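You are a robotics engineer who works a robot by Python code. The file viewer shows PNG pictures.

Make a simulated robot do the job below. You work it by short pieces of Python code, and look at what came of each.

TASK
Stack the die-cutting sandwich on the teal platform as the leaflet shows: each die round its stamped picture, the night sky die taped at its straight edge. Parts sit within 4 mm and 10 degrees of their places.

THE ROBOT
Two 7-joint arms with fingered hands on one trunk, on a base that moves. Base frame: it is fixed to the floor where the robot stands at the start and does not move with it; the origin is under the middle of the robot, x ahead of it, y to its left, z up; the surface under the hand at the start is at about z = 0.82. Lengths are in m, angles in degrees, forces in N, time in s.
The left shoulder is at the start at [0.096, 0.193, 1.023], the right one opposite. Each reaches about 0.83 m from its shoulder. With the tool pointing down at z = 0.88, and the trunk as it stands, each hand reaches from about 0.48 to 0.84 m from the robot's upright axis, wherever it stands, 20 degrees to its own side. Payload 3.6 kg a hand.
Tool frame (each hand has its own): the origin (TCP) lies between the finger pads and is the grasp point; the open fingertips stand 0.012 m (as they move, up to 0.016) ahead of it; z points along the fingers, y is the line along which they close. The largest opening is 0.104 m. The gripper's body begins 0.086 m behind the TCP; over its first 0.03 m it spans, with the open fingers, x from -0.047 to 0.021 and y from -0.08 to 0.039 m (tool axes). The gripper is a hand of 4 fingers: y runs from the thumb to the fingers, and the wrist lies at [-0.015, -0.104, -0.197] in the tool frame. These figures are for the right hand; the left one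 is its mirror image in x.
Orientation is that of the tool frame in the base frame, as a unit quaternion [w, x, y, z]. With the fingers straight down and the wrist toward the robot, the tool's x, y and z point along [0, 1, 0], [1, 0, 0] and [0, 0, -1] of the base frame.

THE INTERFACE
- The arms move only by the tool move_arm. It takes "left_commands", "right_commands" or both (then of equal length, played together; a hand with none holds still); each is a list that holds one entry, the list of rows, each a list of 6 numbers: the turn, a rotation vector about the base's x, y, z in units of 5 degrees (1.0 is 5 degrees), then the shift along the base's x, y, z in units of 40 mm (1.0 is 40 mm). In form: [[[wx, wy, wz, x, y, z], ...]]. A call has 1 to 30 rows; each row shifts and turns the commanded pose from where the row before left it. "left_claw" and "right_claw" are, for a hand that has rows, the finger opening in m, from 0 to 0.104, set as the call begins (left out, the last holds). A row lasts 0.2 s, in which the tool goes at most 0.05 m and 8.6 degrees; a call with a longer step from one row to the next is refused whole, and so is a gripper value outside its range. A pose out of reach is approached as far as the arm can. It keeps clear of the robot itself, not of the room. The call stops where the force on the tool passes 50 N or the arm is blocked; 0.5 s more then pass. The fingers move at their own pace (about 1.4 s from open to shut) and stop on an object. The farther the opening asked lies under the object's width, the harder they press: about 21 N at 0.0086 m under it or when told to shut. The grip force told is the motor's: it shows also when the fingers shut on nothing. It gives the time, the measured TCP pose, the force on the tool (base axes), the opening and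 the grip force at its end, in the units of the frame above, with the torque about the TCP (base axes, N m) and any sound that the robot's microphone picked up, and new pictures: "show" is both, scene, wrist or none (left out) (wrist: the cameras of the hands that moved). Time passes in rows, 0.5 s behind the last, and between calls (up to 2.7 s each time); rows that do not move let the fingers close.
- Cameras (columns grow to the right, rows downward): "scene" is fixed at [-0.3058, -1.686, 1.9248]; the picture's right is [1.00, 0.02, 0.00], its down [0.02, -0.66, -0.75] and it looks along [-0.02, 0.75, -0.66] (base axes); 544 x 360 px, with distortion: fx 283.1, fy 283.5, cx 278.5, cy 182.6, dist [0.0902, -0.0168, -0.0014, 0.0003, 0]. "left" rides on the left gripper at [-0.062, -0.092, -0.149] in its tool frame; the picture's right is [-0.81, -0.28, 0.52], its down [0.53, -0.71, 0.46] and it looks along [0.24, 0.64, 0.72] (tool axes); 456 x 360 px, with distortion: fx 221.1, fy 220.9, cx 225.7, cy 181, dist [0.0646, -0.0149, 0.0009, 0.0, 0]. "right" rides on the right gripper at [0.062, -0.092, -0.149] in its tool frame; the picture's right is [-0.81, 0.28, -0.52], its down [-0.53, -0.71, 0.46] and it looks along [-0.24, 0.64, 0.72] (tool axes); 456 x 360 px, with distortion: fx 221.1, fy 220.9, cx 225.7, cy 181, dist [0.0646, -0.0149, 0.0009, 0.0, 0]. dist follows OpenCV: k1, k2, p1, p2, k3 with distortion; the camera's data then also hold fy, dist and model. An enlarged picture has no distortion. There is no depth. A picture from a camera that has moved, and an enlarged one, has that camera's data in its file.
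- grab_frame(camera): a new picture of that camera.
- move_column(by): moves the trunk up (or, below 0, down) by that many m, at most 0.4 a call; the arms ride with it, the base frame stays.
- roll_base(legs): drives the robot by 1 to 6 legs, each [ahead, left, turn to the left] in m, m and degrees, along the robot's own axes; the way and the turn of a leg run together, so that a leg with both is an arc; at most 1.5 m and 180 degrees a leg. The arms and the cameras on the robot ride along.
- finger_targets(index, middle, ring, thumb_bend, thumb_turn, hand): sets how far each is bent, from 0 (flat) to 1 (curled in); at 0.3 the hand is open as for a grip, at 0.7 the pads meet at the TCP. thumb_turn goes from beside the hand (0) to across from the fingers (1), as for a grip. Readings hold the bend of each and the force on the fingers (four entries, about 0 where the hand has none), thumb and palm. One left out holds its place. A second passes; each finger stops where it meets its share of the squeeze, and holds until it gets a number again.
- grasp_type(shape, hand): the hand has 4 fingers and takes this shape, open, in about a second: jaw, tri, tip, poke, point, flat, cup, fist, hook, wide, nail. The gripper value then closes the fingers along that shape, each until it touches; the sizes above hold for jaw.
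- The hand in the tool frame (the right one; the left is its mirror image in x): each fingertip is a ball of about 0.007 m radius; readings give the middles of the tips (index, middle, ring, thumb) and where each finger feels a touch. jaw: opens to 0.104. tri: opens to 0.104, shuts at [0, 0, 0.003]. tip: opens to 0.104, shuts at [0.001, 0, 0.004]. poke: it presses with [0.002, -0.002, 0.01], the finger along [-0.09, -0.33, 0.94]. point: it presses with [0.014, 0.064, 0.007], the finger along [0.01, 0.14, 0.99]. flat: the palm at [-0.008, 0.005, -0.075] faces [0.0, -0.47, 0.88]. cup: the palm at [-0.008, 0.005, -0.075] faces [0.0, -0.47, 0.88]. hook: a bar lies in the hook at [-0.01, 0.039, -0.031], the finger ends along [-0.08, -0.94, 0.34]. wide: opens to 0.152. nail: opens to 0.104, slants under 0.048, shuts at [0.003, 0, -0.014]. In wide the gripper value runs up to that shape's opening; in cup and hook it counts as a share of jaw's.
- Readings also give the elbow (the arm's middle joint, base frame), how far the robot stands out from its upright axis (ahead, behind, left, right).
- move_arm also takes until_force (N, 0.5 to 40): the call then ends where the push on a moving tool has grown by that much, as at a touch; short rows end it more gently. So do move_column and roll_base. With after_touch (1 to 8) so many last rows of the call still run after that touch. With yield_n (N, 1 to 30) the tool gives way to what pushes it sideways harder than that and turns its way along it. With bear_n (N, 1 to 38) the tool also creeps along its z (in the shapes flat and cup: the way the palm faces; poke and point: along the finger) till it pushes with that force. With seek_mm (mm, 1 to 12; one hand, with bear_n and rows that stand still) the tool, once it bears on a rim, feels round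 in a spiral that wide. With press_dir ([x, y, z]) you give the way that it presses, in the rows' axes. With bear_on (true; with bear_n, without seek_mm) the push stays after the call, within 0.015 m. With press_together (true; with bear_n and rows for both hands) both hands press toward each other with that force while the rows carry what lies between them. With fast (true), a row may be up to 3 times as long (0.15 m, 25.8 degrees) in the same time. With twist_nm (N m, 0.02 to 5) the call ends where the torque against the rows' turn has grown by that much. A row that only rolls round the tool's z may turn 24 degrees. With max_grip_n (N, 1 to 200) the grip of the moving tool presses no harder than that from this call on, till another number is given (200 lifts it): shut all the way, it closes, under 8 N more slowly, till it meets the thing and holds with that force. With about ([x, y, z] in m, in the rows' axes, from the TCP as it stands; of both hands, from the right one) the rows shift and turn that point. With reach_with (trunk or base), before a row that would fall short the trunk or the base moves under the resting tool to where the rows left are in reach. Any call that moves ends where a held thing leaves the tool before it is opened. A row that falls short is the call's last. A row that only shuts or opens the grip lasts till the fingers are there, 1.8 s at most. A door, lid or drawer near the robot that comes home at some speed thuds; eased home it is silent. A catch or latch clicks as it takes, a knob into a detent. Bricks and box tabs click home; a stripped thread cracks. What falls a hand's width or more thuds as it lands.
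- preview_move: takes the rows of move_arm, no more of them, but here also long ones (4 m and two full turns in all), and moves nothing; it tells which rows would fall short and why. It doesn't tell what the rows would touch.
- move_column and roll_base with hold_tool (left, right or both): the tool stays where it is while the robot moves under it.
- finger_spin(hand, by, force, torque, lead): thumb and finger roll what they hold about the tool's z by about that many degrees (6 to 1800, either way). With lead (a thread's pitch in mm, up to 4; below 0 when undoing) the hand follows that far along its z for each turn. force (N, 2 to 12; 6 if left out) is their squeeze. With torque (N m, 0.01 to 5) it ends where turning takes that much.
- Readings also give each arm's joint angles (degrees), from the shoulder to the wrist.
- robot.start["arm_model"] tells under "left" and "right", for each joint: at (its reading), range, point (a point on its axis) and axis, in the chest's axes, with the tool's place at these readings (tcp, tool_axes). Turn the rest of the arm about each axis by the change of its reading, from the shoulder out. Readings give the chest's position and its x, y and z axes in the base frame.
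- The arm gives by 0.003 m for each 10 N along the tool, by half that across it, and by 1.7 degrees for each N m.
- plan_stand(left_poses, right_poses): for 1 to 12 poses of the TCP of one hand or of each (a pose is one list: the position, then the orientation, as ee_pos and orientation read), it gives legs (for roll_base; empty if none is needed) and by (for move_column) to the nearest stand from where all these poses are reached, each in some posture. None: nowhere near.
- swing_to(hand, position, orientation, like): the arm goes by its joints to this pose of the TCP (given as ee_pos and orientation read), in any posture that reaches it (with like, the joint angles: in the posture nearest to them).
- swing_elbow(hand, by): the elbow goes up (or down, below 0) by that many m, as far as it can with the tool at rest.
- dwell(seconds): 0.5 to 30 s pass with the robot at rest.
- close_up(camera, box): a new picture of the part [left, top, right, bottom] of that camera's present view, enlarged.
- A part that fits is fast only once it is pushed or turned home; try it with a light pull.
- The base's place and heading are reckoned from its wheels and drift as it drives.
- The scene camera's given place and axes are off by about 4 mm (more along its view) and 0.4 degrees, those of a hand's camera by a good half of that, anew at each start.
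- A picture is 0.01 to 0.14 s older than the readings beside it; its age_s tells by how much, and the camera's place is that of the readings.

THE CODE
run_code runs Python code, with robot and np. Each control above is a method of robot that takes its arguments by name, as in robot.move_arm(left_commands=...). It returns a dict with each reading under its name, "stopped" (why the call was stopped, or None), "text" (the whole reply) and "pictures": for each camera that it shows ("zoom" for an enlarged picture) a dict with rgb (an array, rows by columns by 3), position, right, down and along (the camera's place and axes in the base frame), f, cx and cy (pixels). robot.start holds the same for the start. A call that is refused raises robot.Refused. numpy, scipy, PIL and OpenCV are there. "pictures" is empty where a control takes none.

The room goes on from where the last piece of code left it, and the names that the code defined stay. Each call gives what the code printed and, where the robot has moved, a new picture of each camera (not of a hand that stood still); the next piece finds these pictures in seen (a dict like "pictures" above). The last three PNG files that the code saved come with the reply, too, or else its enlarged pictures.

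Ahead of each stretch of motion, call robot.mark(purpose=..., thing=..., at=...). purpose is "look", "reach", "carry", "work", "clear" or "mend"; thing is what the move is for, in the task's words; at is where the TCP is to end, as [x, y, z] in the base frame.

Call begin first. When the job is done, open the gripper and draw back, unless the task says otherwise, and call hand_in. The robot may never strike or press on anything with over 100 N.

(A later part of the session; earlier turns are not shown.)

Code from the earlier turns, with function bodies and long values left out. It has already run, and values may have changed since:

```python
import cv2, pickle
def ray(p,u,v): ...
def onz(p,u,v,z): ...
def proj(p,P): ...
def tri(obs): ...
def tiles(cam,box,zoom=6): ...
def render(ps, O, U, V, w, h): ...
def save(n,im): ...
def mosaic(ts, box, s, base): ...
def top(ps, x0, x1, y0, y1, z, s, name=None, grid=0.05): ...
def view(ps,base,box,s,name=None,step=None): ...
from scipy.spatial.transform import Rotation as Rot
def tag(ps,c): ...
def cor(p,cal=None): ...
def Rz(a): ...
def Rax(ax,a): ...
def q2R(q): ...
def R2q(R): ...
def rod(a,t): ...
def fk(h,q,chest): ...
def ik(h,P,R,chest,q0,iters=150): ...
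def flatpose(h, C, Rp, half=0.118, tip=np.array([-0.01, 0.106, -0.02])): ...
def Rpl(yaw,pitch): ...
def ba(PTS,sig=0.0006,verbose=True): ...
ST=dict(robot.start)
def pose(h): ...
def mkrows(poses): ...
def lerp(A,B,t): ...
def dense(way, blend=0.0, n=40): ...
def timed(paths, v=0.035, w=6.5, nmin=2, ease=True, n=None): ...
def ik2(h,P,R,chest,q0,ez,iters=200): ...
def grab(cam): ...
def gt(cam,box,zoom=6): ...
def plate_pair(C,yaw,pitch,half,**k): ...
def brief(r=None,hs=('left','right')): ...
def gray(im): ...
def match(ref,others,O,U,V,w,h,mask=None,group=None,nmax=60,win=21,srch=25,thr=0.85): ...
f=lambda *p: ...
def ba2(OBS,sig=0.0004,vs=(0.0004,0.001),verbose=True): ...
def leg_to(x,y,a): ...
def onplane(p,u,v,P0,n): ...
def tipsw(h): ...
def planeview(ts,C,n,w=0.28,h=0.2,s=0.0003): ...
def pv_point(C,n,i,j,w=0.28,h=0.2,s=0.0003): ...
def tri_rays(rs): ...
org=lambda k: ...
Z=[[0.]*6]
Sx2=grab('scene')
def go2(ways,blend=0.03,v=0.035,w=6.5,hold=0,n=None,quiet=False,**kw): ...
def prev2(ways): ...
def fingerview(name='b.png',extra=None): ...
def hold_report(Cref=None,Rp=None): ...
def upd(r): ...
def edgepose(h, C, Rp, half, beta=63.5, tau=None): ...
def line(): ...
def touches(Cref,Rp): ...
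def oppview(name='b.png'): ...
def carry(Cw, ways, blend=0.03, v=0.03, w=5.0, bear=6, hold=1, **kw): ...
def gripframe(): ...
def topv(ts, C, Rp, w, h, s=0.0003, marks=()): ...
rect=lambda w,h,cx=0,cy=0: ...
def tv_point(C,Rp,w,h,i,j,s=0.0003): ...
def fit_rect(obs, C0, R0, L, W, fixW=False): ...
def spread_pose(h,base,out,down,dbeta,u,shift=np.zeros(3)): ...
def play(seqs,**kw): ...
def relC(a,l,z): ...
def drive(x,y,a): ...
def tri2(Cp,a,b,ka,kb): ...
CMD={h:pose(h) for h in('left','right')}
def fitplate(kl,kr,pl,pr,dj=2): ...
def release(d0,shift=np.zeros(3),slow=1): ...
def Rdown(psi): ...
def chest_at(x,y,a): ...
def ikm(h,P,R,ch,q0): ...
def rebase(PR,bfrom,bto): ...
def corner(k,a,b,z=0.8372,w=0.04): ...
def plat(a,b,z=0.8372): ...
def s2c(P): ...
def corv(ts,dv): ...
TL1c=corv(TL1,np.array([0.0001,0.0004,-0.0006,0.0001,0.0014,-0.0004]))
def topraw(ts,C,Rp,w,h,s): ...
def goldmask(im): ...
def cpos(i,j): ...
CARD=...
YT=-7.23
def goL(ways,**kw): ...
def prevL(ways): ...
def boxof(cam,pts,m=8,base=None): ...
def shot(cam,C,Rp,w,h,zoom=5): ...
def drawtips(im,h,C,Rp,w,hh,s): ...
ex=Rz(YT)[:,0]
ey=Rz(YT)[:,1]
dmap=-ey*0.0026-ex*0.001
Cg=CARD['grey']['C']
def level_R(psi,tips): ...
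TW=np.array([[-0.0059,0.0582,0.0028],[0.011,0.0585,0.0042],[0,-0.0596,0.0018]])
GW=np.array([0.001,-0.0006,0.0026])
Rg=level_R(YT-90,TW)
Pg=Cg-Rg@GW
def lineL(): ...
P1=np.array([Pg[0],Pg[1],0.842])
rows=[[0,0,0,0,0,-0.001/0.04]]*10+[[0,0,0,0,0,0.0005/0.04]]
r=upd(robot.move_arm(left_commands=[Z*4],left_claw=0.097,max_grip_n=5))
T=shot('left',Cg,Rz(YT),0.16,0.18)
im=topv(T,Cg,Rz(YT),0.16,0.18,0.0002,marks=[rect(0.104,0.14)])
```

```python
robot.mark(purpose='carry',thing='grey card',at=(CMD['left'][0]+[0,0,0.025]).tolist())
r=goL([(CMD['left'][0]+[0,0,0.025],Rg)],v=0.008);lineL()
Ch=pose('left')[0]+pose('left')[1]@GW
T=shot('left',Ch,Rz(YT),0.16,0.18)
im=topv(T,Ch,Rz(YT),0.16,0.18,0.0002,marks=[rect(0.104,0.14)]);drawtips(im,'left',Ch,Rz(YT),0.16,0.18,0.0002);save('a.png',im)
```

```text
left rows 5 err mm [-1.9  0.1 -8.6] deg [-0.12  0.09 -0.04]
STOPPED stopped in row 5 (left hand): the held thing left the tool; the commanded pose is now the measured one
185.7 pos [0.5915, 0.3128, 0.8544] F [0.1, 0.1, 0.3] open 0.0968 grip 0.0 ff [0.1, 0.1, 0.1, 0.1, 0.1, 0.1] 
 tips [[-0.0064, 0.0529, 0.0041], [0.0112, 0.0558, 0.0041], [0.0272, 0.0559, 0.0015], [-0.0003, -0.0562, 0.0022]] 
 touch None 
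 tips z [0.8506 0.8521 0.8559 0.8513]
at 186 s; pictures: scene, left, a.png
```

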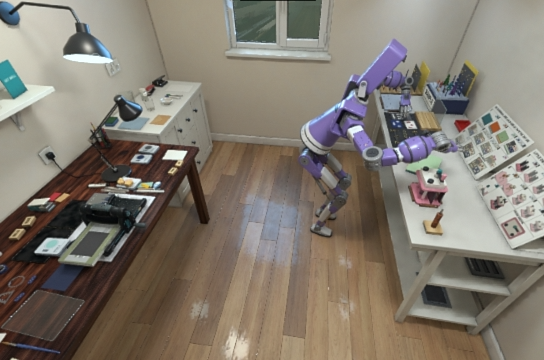

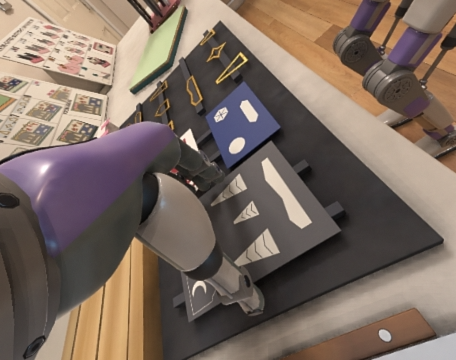

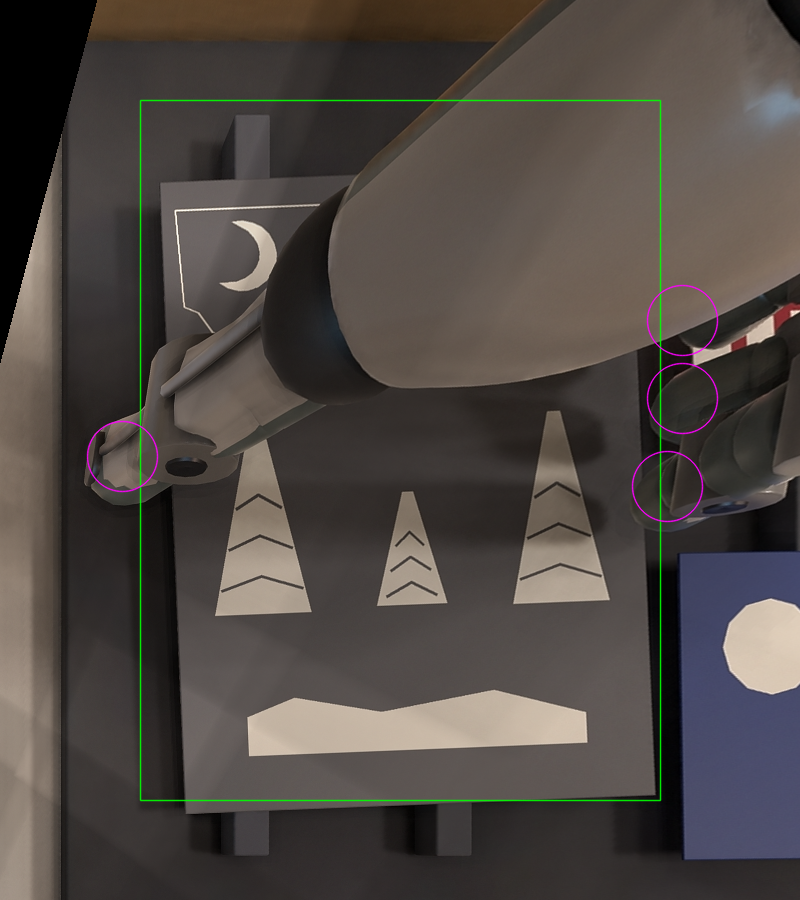

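```python
CMD['left']=(pose('left')[0],Rg)
im=topv(T,Cg,Rz(YT),0.16,0.18,0.0002,marks=[rect(0.104,0.14)]);drawtips(im,'left',Cg,Rz(YT),0.16,0.18,0.0002)
# card templates from the start view, for automatic measuring
for n,c in CARD.items():
    C0=Rz(-np.degrees(0.0099))@(c['C']-dmap)+[0.0013,-0.0003,0]
    c['tmpl']=topraw(TL1c,C0,Rz(-7.8),c['w'],c['h'],0.0002)
def picmask(im,n):
    im=im.astype(float);r,g,b=im[...,0],im[...,1],im[...,2]
    return (g<0.55*r)&(r>50) if n=='white' else None
def card_pts(n):
    t=CARD[n]['tmpl'];g=cv2.GaussianBlur(t[...,1].astype(np.float32),(0,0),1)
    m=(g>(g.min()+g.max())/2).astype(np.uint8)
    m=np.pad(m[6:-6,6:-6],6,mode='edge'); 
    if n=='white': m=1-m
    m=cv2.morphologyEx(m,cv2.MORPH_CLOSE,np.ones((9,9),np.uint8));m=cv2.morphologyEx(m,cv2.MORPH_OPEN,np.ones((7,7),np.uint8))
    out=[]
    for c in cv2.findContours(m,cv2.RETR_EXTERNAL,cv2.CHAIN_APPROX_NONE)[0]:
        if cv2.contourArea(c)<4000: continue
        p=cv2.approxPolyDP(c,3,True)[:,0].astype(float); out.append(np.c_[(p[:,0]+0.5)*0.0002-CARD[n]['w']/2,CARD[n]['h']/2-(p[:,1]+0.5)*0.0002])
    return out
for n in CARD: CARD[n]['pics']=card_pts(n); print(n,[len(p) for p in CARD[n]['pics']])
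def samp(polys,step=0.001,trim=0.0007):
    P=[];N=[]
    for poly in polys:
        poly=np.asarray(poly,float);A=0.5*np.sum(poly[:,0]*np.roll(poly[:,1],-1)-np.roll(poly[:,0],-1)*poly[:,1])
        for a,b in zip(poly,np.roll(poly,-1,0)):
            L=np.linalg.norm(b-a)
            if L<2*trim+0.0005: continue
            t=(b-a)/L;nn=np.array([t[1],-t[0]])*np.sign(A)
            for d in np.linspace(trim,L-trim,max(2,int(L/step))): P.append(a+t*d);N.append(nn)
    return np.array(P),np.array(N)
from scipy.ndimage import map_coordinates
def fit2d(F,s,w,h,P,N,search=0.008,rot=6,scale=False,x0=(0,0,0),thr=0.25):
    # F: feature image (bright inside); P,N outline samples & outward normals (right,up in m). returns dx,dy,deg,scale,share of good edges
    F=cv2.GaussianBlur(F.astype(np.float32),(0,0),1.2);Fb=cv2.GaussianBlur(F,(0,0),0.0003/s)
    at=lambda I,Q: map_coordinates(I,[(h/2-Q[...,1])/s,(w/2+Q[...,0])/s],order=1,mode='nearest')
    R2=lambda a: np.array([[np.cos(a),-np.sin(a)],[np.sin(a),np.cos(a)]])
    g=np.arange(-search,search+1e-9,0.0005);D=np.stack(np.meshgrid(g,g),-1).reshape(-1,1,2)+np.array(x0[:2]);bs=-1e9;k=max(1,len(P)//120)
    cap=0.35*(np.percentile(F,99.5)-np.percentile(F,5))
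    for a in np.radians(np.arange(-rot,rot+.01,1.0)+x0[2]):
        Q=P[::k]@R2(a).T;M=N[::k]@R2(a).T
        sc=np.clip(at(Fb,D+Q-M*0.0007)-at(Fb,D+Q+M*0.0007),-cap/3,cap).mean(1)
        if sc.max()>bs: bs=sc.max();x=np.r_[D[sc.argmax(),0],a,1.0]
    for it,rng in enumerate([0.0015,0.001,0.0007,0.0006]):
        Q=x[3]*P@R2(x[2]).T+x[:2];M=N@R2(x[2]).T;t=np.arange(-rng,rng+1e-9,0.00005)
        pr=at(F,Q[:,None]+M[:,None]*(t[None,:,None]-0.0002))-at(F,Q[:,None]+M[:,None]*(t[None,:,None]+0.0002))
        d=t[pr.argmax(1)];st=pr.max(1);ok=(st>thr*np.percentile(st,90))&(np.abs(d)<rng-1e-6)
        q=Q-x[:2];A=np.c_[M,M[:,1]*q[:,0]-M[:,0]*q[:,1],(M*q).sum(1)*(1 if scale else 0)];wt=ok*1.0
        for _ in range(5):
            dx=np.linalg.solve(A.T@(A*wt[:,None])+np.diag([1e-3,1e-3,1e-8,1e-8]),A.T@(wt*d));e=d-A@dx;wt=ok/(1+(e/0.0002)**2)
        x=x+dx
    return x[0],x[1],np.degrees(x[2]),x[3],float((ok&(np.abs(e)<0.0003)).mean())
def tf(poly,dx,dy,a,sc=1):
    a=np.radians(a);return sc*np.asarray(poly)@np.array([[np.cos(a),np.sin(a)],[-np.sin(a),np.cos(a)]])+[dx,dy]
def draw(im,polys,w,h,s,col=(0,255,0)):
    for p in polys:
        p=np.asarray(p);cv2.polylines(im,[np.int32(np.round(np.c_[(w/2+p[:,0])/s,(h/2-p[:,1])/s]*8))],True,col,1,cv2.LINE_AA,3)
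def find_card(T,n,C,yaw,scale=True,name=None,search=0.01):
    c=CARD[n];w=c['w']+0.05;h=c['h']+0.05;s=0.0002;C=np.array(C,float)
    im=topv(T,C,Rz(yaw),w,h,s);F=np.log(im[...,1]+8.0)
    if n=='white': F=-F
    dx,dy,a,sc,q=fit2d(F,s,w,h,*samp(c['pics']),search=search,scale=scale)
    draw(im,[tf(p,dx,dy,a,sc) for p in c['pics']+[rect(c['w'],c['h'])]],w,h,s)
    if name: save(name,im)
    Pw=C+Rz(yaw)@[dy,-dx,0];o=cor(T[0])['position'];Pw=o+(Pw-o)/sc
    print(n,'found',np.round(Pw,4),'yaw %.2f scale %.4f good %.2f'%(yaw+a,sc,q));return Pw,yaw+a,im
Cg,yg,_=find_card(T,'grey',Cg,YT,name='a.png')
```

```text
grey [7, 4, 4, 4]
white [5, 10, 12]
blue [8, 8, 12]
grey found [0.591  0.3042 0.8379] yaw -4.67 scale 1.0121 good 0.33
at 186 s; pictures: a.png
```

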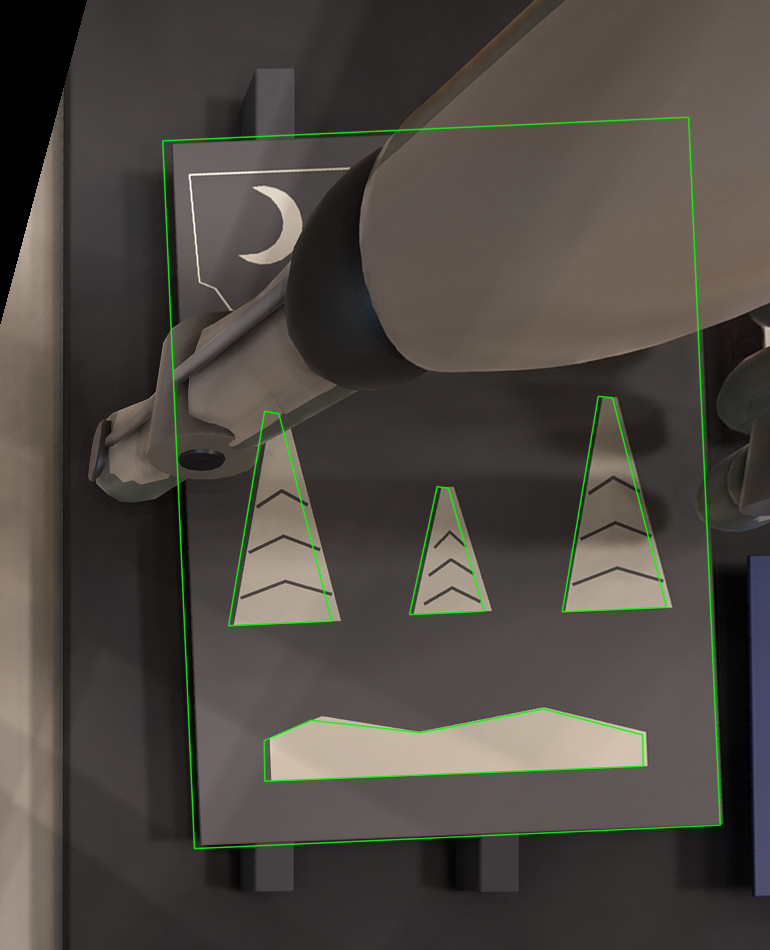

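```python
Cg,yg,_=find_card(T,'grey',Cg-ey*0.012,YT+2,name='a.png');CARD['grey']['C']=np.array([Cg[0],Cg[1],0.836]);CARD['grey']['yaw']=yg
Cb=CARD['blue']['C']
robot.mark(purpose='reach',thing='blue card',at=[Cb[0],Cb[1],0.838])
ways=[(CMD['left'][0]+[0,0,0.03],Rg),(np.array([Cb[0],Cb[1],0.868]),Rdown(YT))]
prevL(ways+[(np.array([Cb[0],Cb[1],0.835]),Rdown(YT))])
r=goL(ways,blend=0.015,w=7.5)
r=upd(robot.grasp_type(shape='tri',hand='left'))
r=goL([(np.array([Cb[0],Cb[1],0.856]),Rdown(YT))],v=0.006,hold=2,left_claw=0.077);lineL();brief(hs=['left']);print(ST['left_bend'])
T=shot('left',Cb,Rz(YT),0.15,0.11)
Cb2,yb,im=find_card(T,'blue',Cb,YT);drawtips(im,'left',Cb,Rz(YT),0.158,0.118,0.0002);save('b.png',im)
```

```text
grey found [0.591  0.303  0.8377] yaw -4.65 scale 0.9986 good 0.72
every row is in reach
left rows 15 err mm [-0.7  3.4  0.8] deg [ 0.29 -0.51  0.1 ]
left rows 4 err mm [ 1.5 -0.2  0.3] deg [0.25 0.07 0.01]
191.2 pos [0.5336, 0.1954, 0.8563] F [-0.3, -0.1, -0.3] open 0.0751 grip 0.1 ff [0.0, 0.0, 0.1, 0.1, 0.0, 0.0] 
 tips [[-0.0083, 0.0446, 0.0042], [0.009, 0.0457, 0.0032], [0.0255, -0.0069, -0.0538], [-0.0001, -0.0457, 0.0032]] 
 touch None 
 tips z [0.852  0.8531 0.9102 0.8532]
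left pos [0.5336, 0.1954, 0.8563] F [-0.3, -0.1, -0.3] open 0.0751 grip 0.1 ff [0.0, 0.0, 0.1, 0.1, 0.0, 0.0] 
   q [99.9, 107.0, -88.5, 136.5, 47.8, -48.0, 58.1] elbow [0.231, 0.4127, 1.1435]
clock 191.2 base [0.0607, -0.0574, -17.2] chest [0.1187, -0.0792, 1.1311]
[0.41, 0.4, 0.95, 0.41, 0.99]
blue found [0.5321 0.1971 0.8366] yaw -6.35 scale 1.0036 good 0.62
at 191 s; pictures: scene, left, a.png, b.png
```

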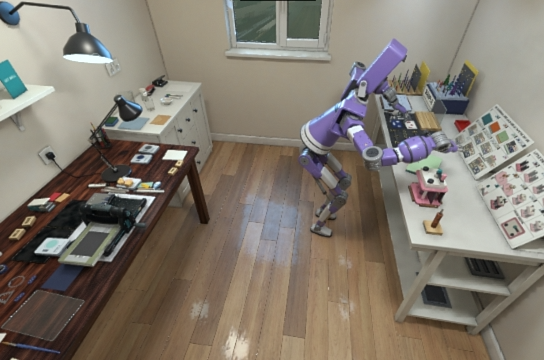

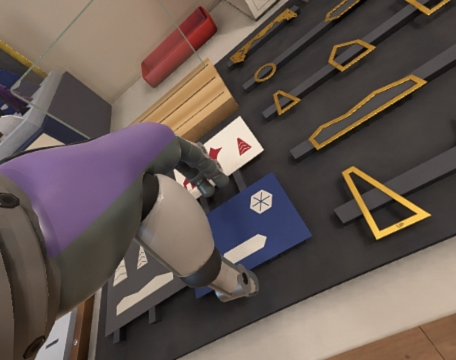

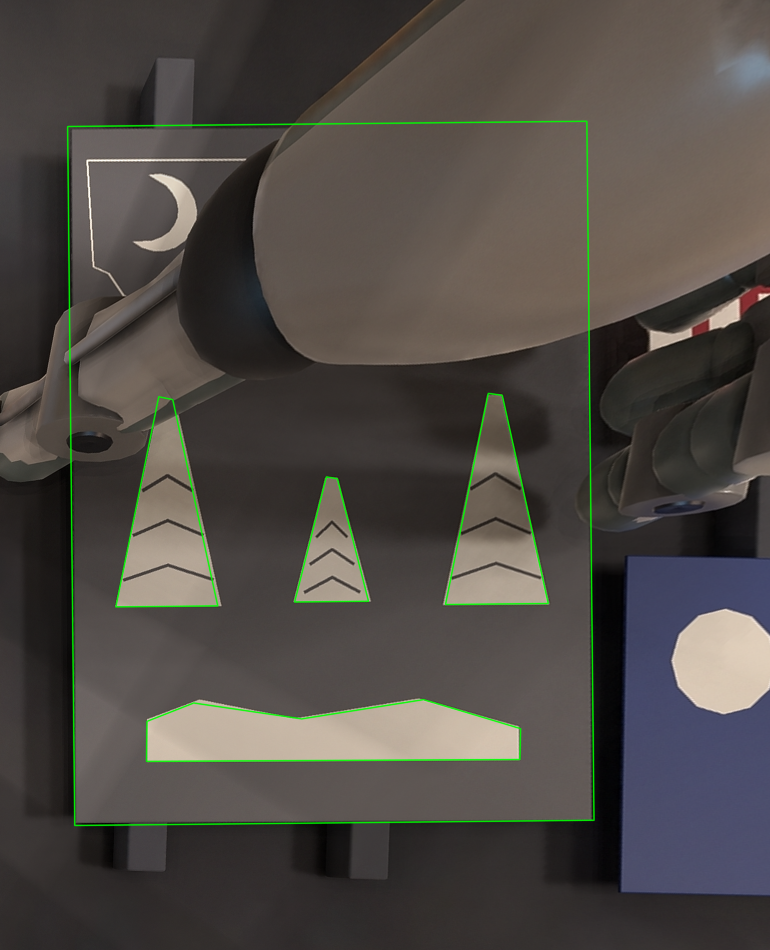

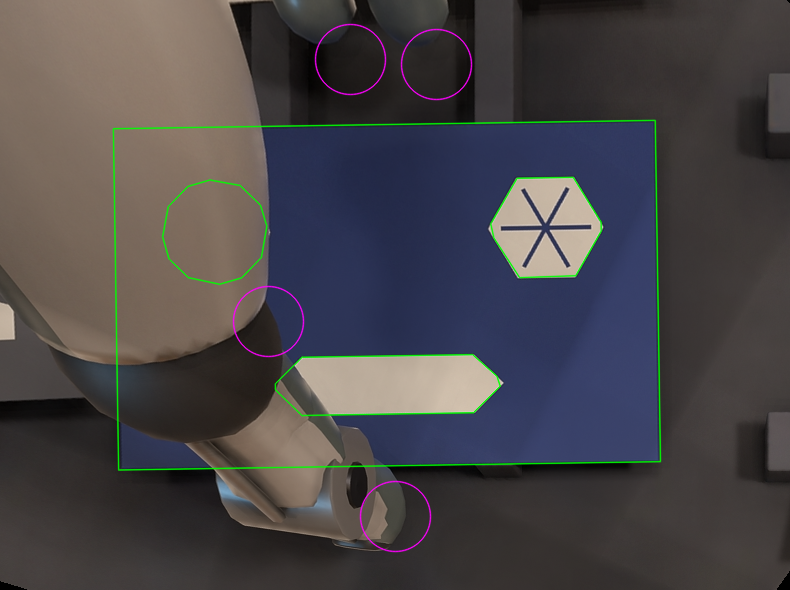

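```python
def touch_down(h='left',f=1.5,step=0.001,n=10,back=0.0):
    rows=[[0,0,0,0,0,-step/0.04]]*n+[[0,0,0,0,0,back/0.04]]
    r=upd(robot.move_arm(**{h+'_commands':[rows]},until_force=f,after_touch=1));print([l for l in r['text'].split('\n') if 'a touch' in l or 'stopped' in l],ST[h+'_ee_pos'],ST[h+'_contact_force'])
    CMD[h]=(pose(h)[0],CMD[h][1]);return r
Rg=Rdown(yb);P1=np.array([Cb2[0],Cb2[1],0.8425])
r=goL([(P1+[0,0,0.006],Rg),(P1,Rg)],blend=0.003,v=0.008)
r=touch_down(n=7,f=2.0);lineL()
r=upd(robot.move_arm(left_commands=[Z*5],left_claw=0.055,max_grip_n=5,bear_n=3));lineL()
```

```text
left rows 4 err mm [ 0.2  0.6 -0.7] deg [0.25 0.07 0.19]
['a touch in row 5; it went on from row 8'] [0.5334, 0.1979, 0.8396] [0.4, -0.7, 1.4]
194.3 pos [0.5334, 0.1979, 0.8396] F [0.4, -0.7, 1.4] open 0.0759 grip 0.0 ff [0.0, 1.6, 0.0, 0.0, 0.0, 0.0] 
 tips [[-0.0083, 0.0446, 0.0042], [0.009, 0.0457, 0.0032], [0.0255, -0.0069, -0.0538], [0.0002, -0.0473, 0.0029]] 
 touch [None, [0.0108, 0.046, 0.012], None, None] 
 tips z [0.8355 0.8366 0.8935 0.8365]
196.5 pos [0.5331, 0.1979, 0.8397] F [-0.5, 0.6, 2.4] open 0.0626 grip 4.6 ff [2.7, 5.3, 0.0, 0.0, 5.3, 0.1] 
 tips [[-0.0092, 0.0375, 0.0037], [0.0095, 0.0392, 0.0039], [0.025, -0.0048, -0.0632], [-0.0002, -0.0407, 0.0031]] 
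 touch [[-0.0088, 0.0331, 0.0045], [0.0098, 0.0364, 0.0067], None, [0.0006, -0.035, 0.0031]] 
 tips z [0.8361 0.8359 0.903  0.8365]
at 197 s; pictures: scene, left
```

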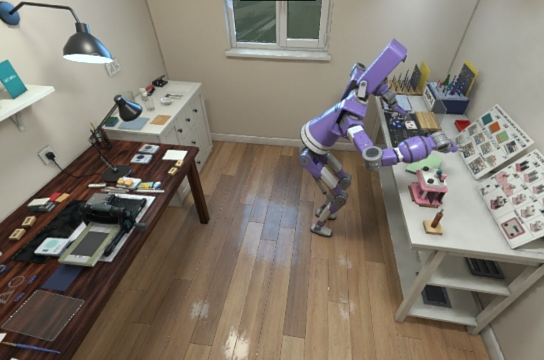

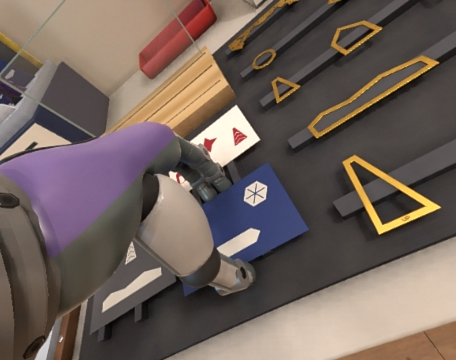

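```python
CMD['left']=(pose('left')[0],Rg)
robot.mark(purpose='carry',thing='blue card',at=(CMD['left'][0]+[0,0,0.005]).tolist())
r=goL([(CMD['left'][0]+[0,0,0.005],Rg)],n=3,max_grip_n=2.5);lineL()
r=upd(robot.dwell(seconds=1.0));lineL()
Ch=pose('left')[0]+pose('left')[1]@[0,0,0.0037]
T=shot('left',Ch,Rz(YT),0.15,0.11)
Cb3,yb3,im=find_card(T,'blue',Ch,yb);drawtips(im,'left',Ch,Rz(yb),0.158,0.118,0.0002);save('b.png',im)
```

```text
left rows 3 err mm [-1.1 -0.7 -0.5] deg [0.25 0.07 0.02]
197.6 pos [0.532, 0.1972, 0.8442] F [-0.7, -0.7, 0.9] open 0.0581 grip 2.9 ff [0.3, 0.0, 0.0, 0.0, 0.4, 0.0] 
 tips [[-0.0073, 0.0353, 0.0039], [0.0089, 0.0363, 0.0033], [0.0256, -0.0058, -0.0609], [-0.0011, -0.0362, 0.0034]] 
 touch None 
 tips z [0.8402 0.8409 0.9052 0.8409]
198.6 pos [0.5322, 0.1973, 0.8442] F [0.2, -0.8, -0.8] open 0.0525 grip 0.7 ff [0.1, 0.1, 0.1, 0.1, 0.0, 0.0] 
 tips [[-0.0087, 0.0327, 0.0034], [0.009, 0.0346, 0.0038], [0.0257, -0.0068, -0.0578], [-0.0007, -0.0343, 0.0035]] 
 touch None 
 tips z [0.8407 0.8404 0.9021 0.8408]
blue found [0.5294 0.1926 0.8566] yaw -12.13 scale 1.1220 good 0.27
at 199 s; pictures: scene, left, b.png
```

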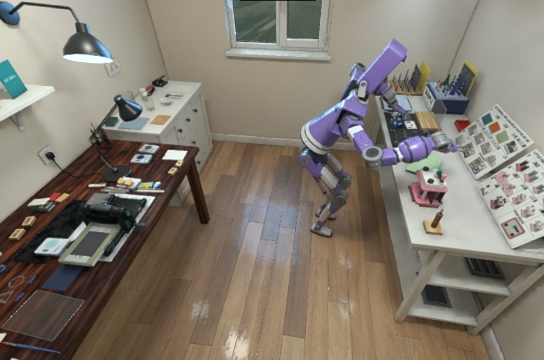

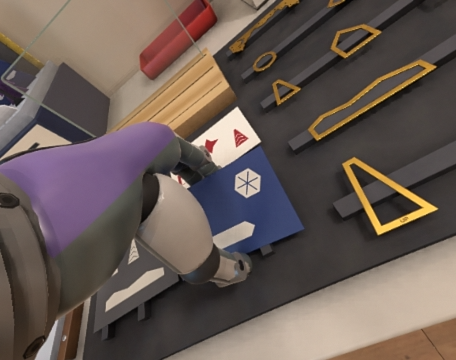

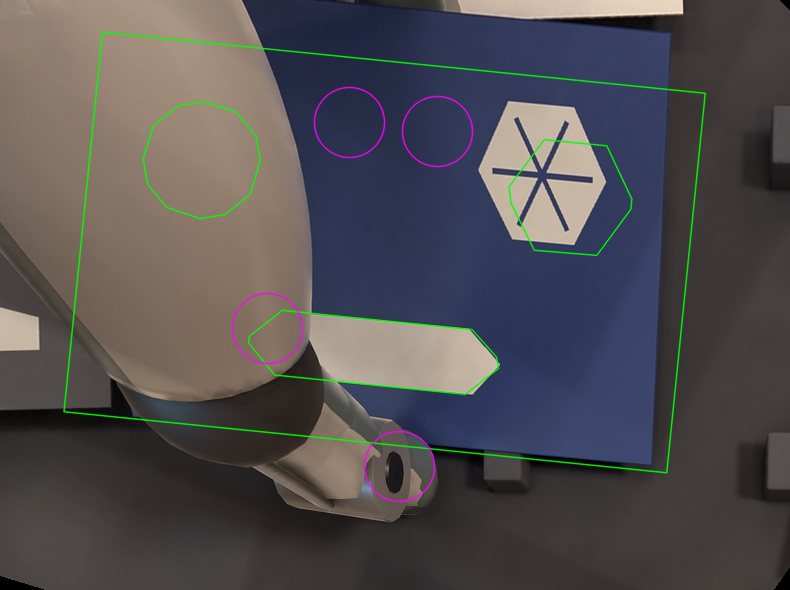

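```python
base=grab('left');view(cor(gt('left',[150,120,330,310],6)),cor(base),[160,130,320,305],6,'a.png')
base=grab('right');view(cor(gt('right',[0,40,76,120],6)),cor(base),[0,45,70,115],12,'b.png')
view(gt('scene',[375,90,430,140]),Sx2,[380,95,425,135],20,'c.png');
```

```text
at 199 s; pictures: a.png, b.png, c.png
```

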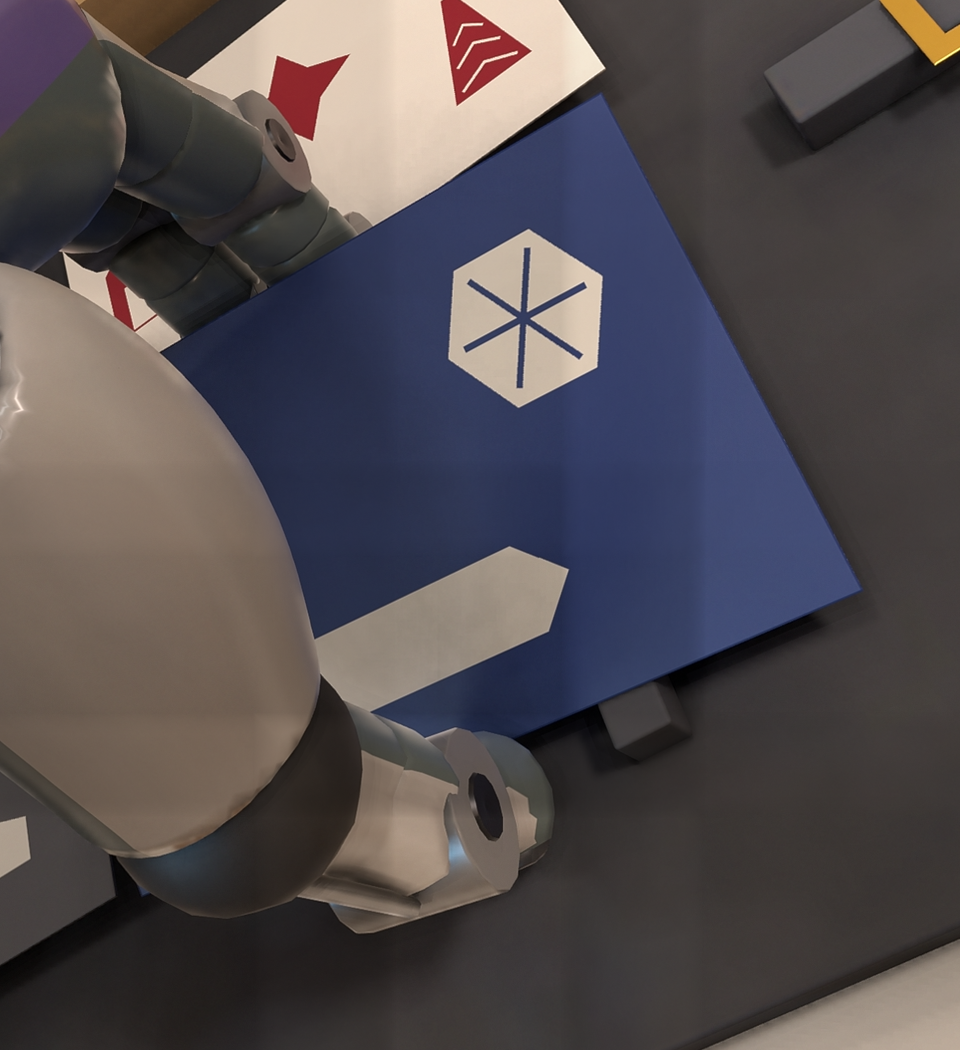

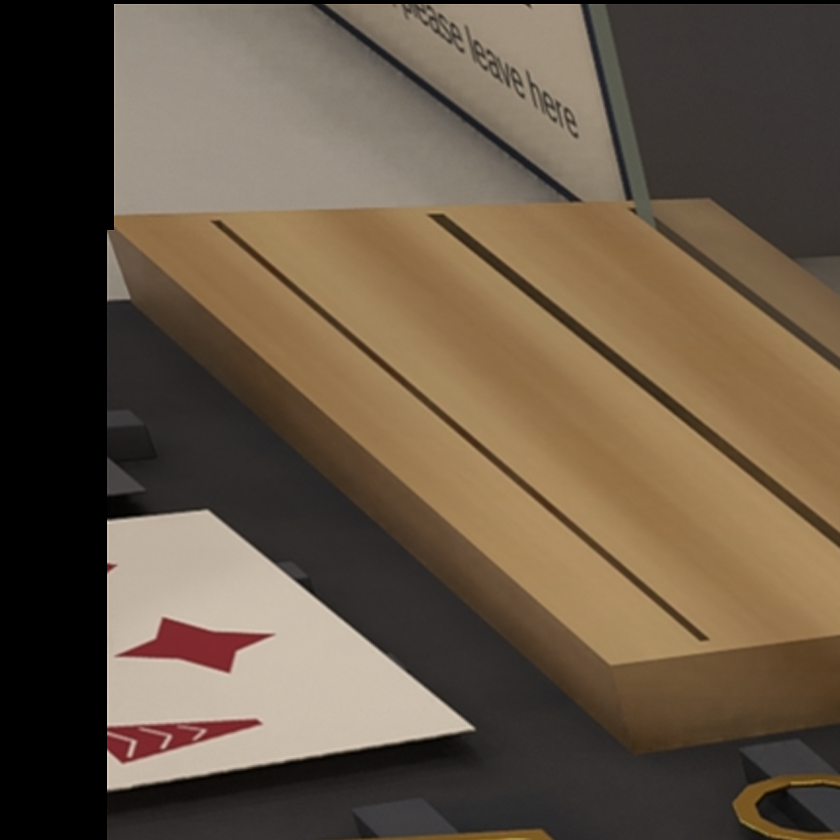

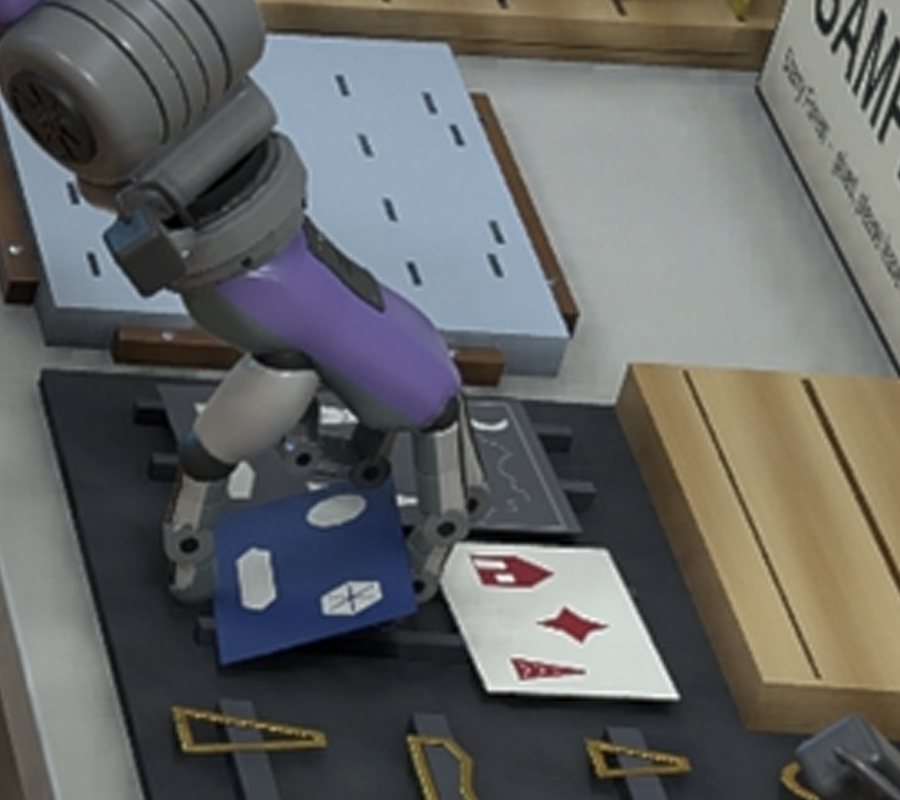

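```python
import inspect
print(pose('left'))
print({k:(v if not isinstance(v,dict) else {kk:vv for kk,vv in v.items() if kk in('C','yaw')}) for k,v in CARD.items()})
r=robot.grab_frame(camera='left')
from PIL import Image
Image.fromarray(r['pictures']['left']['rgb']).resize((912,720),Image.LANCZOS).save('l.png')
```

```text
(array([0.5322, 0.1973, 0.8442]), array([[ 0.1073,  0.9942, -0.0012],
       [ 0.9942, -0.1073,  0.0043],
       [ 0.0042, -0.0016, -1.    ]]))
{'grey': {'C': array([0.591, 0.303, 0.836]), 'yaw': np.float64(-4.648594546814864)}, 'white': {'C': array([0.6248, 0.1831, 0.836 ])}, 'blue': {'C': array([0.5321, 0.1956, 0.836 ])}}
at 199 s; pictures: l.png
```

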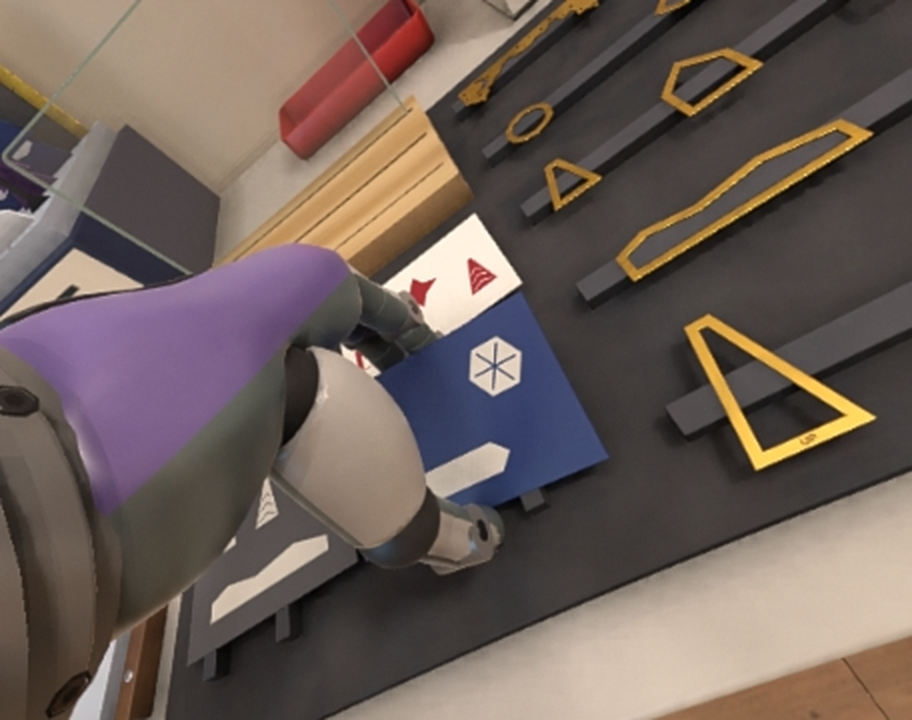

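```python
lineL()
print(CMD['left'])
print(ST['left_joint angles'], [k for k in ST if k.startswith('left')])
r=robot.close_up(camera='left',box=[150,110,320,300])
Image.fromarray(r['pictures']['zoom']['rgb']).save('z.png')
```

```text
198.6 pos [0.5322, 0.1973, 0.8442] F [0.2, -0.8, -0.8] open 0.0525 grip 0.7 ff [0.1, 0.1, 0.1, 0.1, 0.0, 0.0] 
 tips [[-0.0087, 0.0327, 0.0034], [0.009, 0.0346, 0.0038], [0.0257, -0.0068, -0.0578], [-0.0007, -0.0343, 0.0035]] 
 touch None 
 tips z [0.8407 0.8404 0.9021 0.8408]
(array([0.5331, 0.1979, 0.8447]), array([[ 0.1106,  0.9939,  0.    ],
       [ 0.9939, -0.1106,  0.    ],
       [ 0.    ,  0.    , -1.    ]]))
[101.4, 106.1, -92.3, 136.0, 44.1, -47.7, 60.9] ['left_ee_pos', 'left_orientation', 'left_contact_force', 'left_wrist_torque', 'left_opening', 'left_finger_force', 'left_shape', 'left_bend', 'left_finger forces', 'left_fingertips', 'left_joint angles', 'left_elbow', "left joints allow a turn about the tool's z of", 'left_mean force']
at 199 s; pictures: z.png
```

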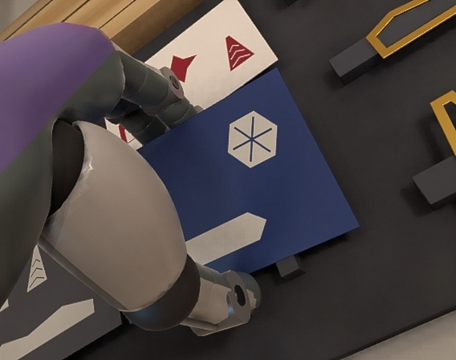

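```python
r=robot.grab_frame(camera='right')
Image.fromarray(r['pictures']['right']['rgb']).resize((912,720),Image.LANCZOS).save('r.png')
r=robot.close_up(camera='left',box=[200,235,276,295])
Image.fromarray(r['pictures']['zoom']['rgb']).resize((912,720),Image.LANCZOS).save('z.png')
r=robot.close_up(camera='left',box=[165,130,241,190])
Image.fromarray(r['pictures']['zoom']['rgb']).resize((912,720),Image.LANCZOS).save('z2.png')
print(ST['right_fingertips'],ST['right_bend'],ST['left_bend'])
```

```text
[[0.0118, 0.0961, -0.0238], [-0.0121, 0.1055, -0.0195], [-0.033, 0.0982, -0.0235], [0.041, 0.0575, -0.0469]] [0.0, 0.0, 0.0, 0.32, 0.0] [0.5, 0.49, 0.97, 0.5, 1.0]
at 199 s; pictures: r.png, z.png, z2.png
```

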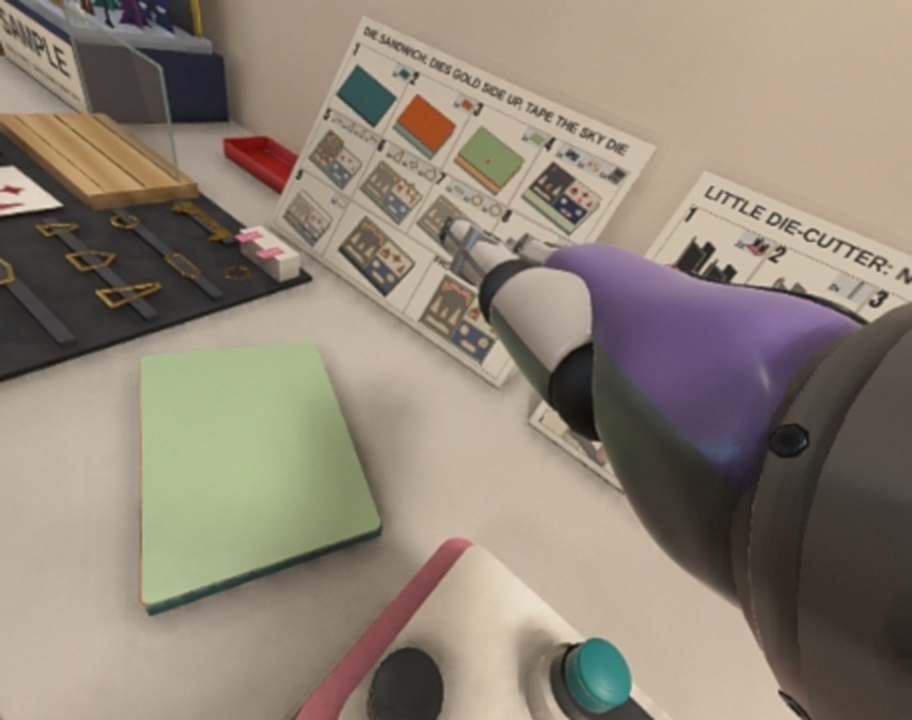

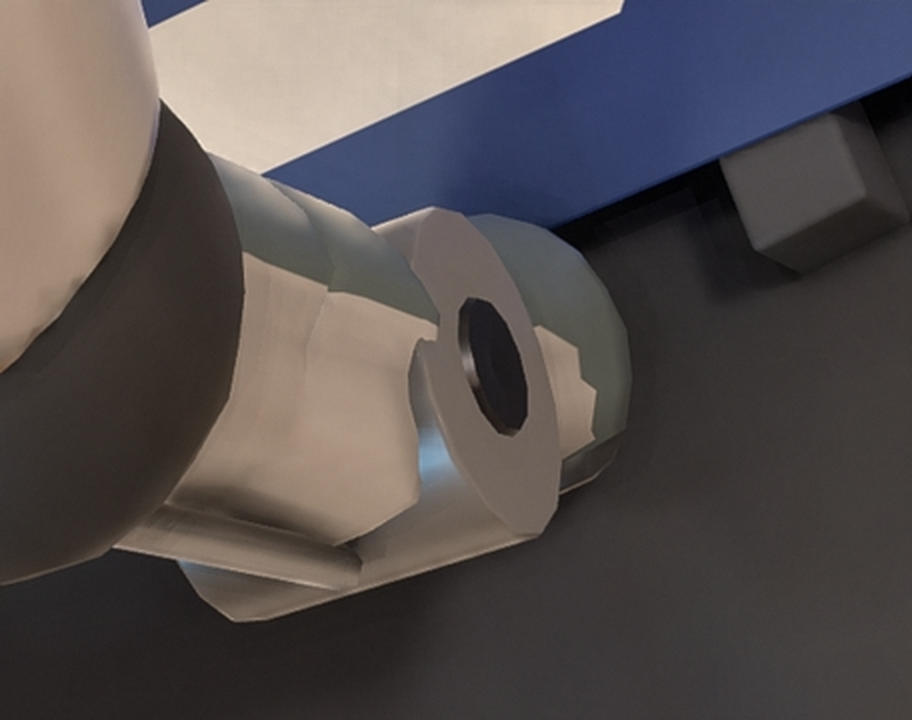

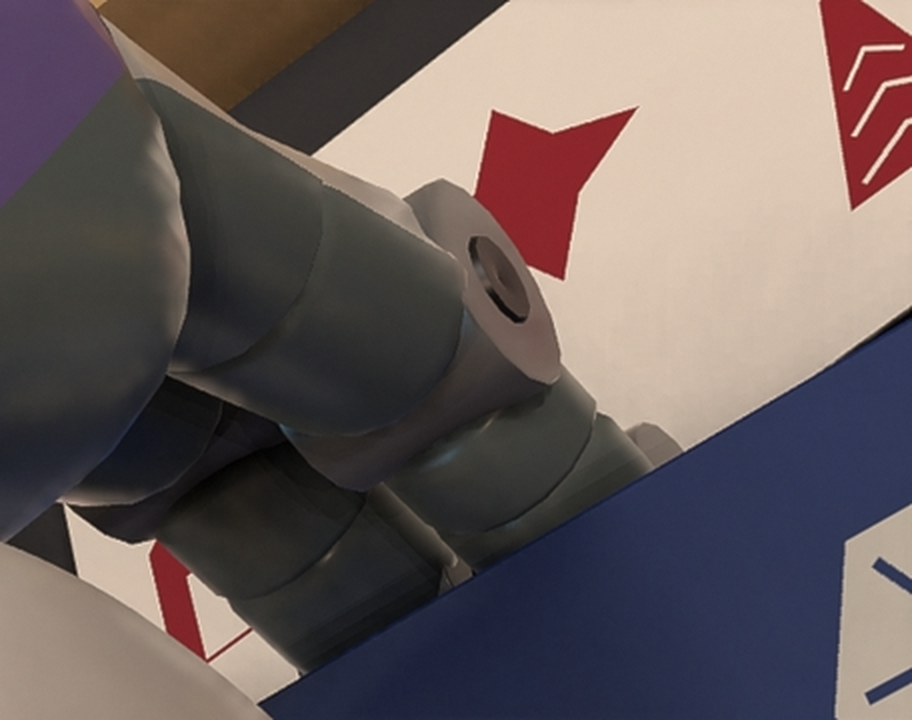

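```python
def Ry(a): return Rot.from_euler('y',a,degrees=True).as_matrix()
def Rx(a): return Rot.from_euler('x',a,degrees=True).as_matrix()
def Rpit(psi,phi,rho=0): return Rz(psi)@Ry(phi)@Rx(rho)@Rdown(0)
def tinfo(h='left'):
    P,R=pose(h);tp=np.array(ST[h+'_fingertips']);tc=ST.get(h+'_touch') or [None]*4
    print('t %.1f'%ST['clock'],'pos',ST[h+'_ee_pos'],'F',ST[h+'_contact_force'],'open',ST[h+'_opening'],'grip',ST[h+'_finger_force'],'ff',ST[h+'_finger forces'])
    print('   tips mm',np.round(tp*1000,1).tolist(),'z',np.round(tipsw(h)[:,2],4))
    print('   touch-tip (tool mm)',[None if t is None else np.round((np.array(t)-p)*1000,1).tolist() for t,p in zip(tc,tp)])
yb=-6.35
P0=CMD['left'][0]+Rz(yb)@[0.006,0,0];P0[2]=0.8432
robot.mark(purpose='mend',thing='blue card',at=list(map(float,P0)))
r=goL([(P0,Rpit(yb,-2))],n=4,hold=1,left_claw=0.074,max_grip_n=8)
tinfo()
touch_down('left',f=3,step=0.0008,n=8)
tinfo()
T=shot('left',[0.536,0.196,0.836],Rz(yb),0.15,0.12)
Pw,yw,im=find_card(T,'blue',[0.537,0.196,0.836],-9,name='c.png')
```

```text
left rows 4 err mm [-1.5 -0.  -2.5] deg [ 0.19 -0.04  0.19]
t 199.7 pos [0.5376, 0.1972, 0.8407] F [-0.3, 0.4, -0.9] open 0.0712 grip 0.0 ff [0.0, 0.0, 0.0, 0.1, 0.0, 0.1]
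   tips mm [[-8.4, 43.6, 3.3], [9.8, 43.8, 4.0], [25.3, -6.3, -55.3], [0.0, -44.9, 3.3]] z [0.8389 0.8383 0.8958 0.8358]
   touch-tip (tool mm) [None, None, None, None]
['a touch in row 6; it went on from row 9'] [0.5373, 0.197, 0.8409] [0.4, -0.5, 2.1]
t 201.9 pos [0.5373, 0.197, 0.8409] F [0.4, -0.5, 2.1] open 0.0765 grip 0.0 ff [0.0, 0.1, 0.1, 0.1, 2.2, 0.1]
   tips mm [[-8.4, 43.6, 3.3], [9.8, 43.8, 4.0], [25.3, -6.3, -55.3], [0.0, -44.7, 3.5]] z [0.8391 0.8384 0.896  0.8359]
   touch-tip (tool mm) [None, None, None, [-4.0, -6.4, 7.4]]
blue found [0.5365 0.1973 0.8371] yaw -9.17 scale 1.0075 good 0.54
at 202 s; pictures: scene, left, c.png
```

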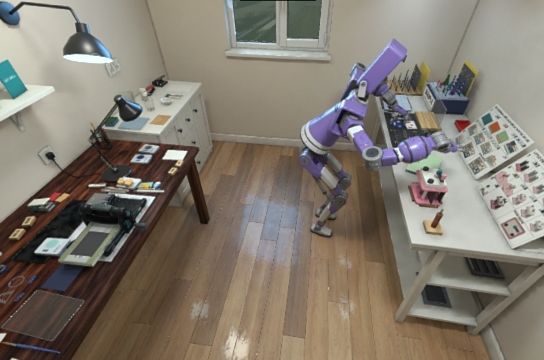

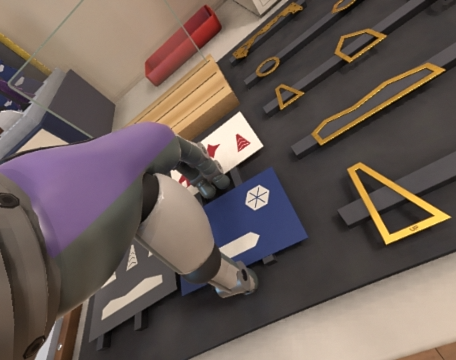

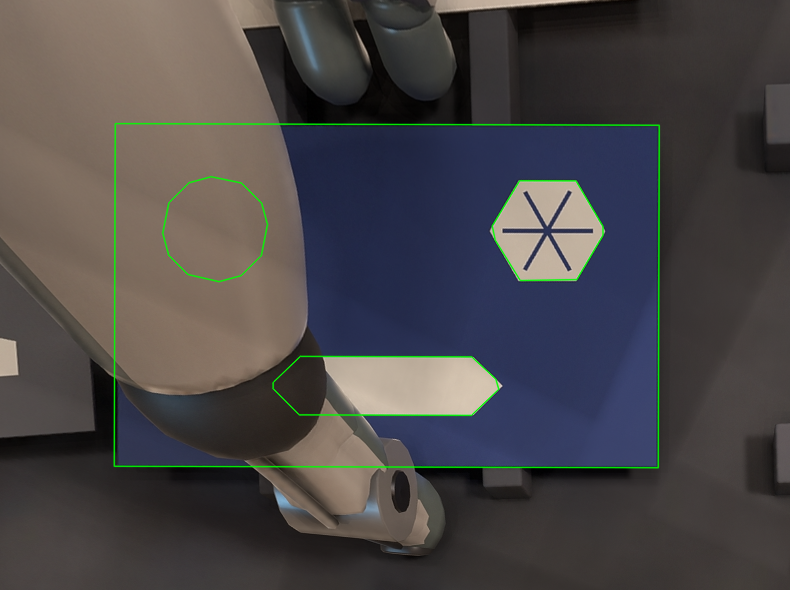

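```python
print(CMD['left'][0])
r=upd(robot.move_arm(left_commands=[[[0,0,0,0,0,-0.0012/0.04]]*3+[[0]*6]],until_force=10))
print(r['stopped']);tinfo()
r=robot.close_up(camera='left',box=[200,250,276,310])
Image.fromarray(r['pictures']['zoom']['rgb']).resize((912,720),Image.LANCZOS).save('z.png')
r=robot.close_up(camera='left',box=[175,155,251,215])
Image.fromarray(r['pictures']['zoom']['rgb']).resize((912,720),Image.LANCZOS).save('z2.png')
```

```text
[0.5373 0.197  0.8409]
None
t 203.0 pos [0.5385, 0.1968, 0.8406] F [0.7, -0.9, 8.3] open 0.0714 grip 0.1 ff [0.0, 0.0, 0.1, 0.1, 8.3, 0.1]
   tips mm [[-8.4, 43.6, 3.3], [9.8, 43.8, 4.0], [25.3, -6.3, -55.3], [0.1, -45.2, 2.8]] z [0.8386 0.8379 0.8958 0.8365]
   touch-tip (tool mm) [None, None, None, [-3.8, -5.9, 8.0]]
at 203 s; pictures: scene, left, z.png, z2.png
```

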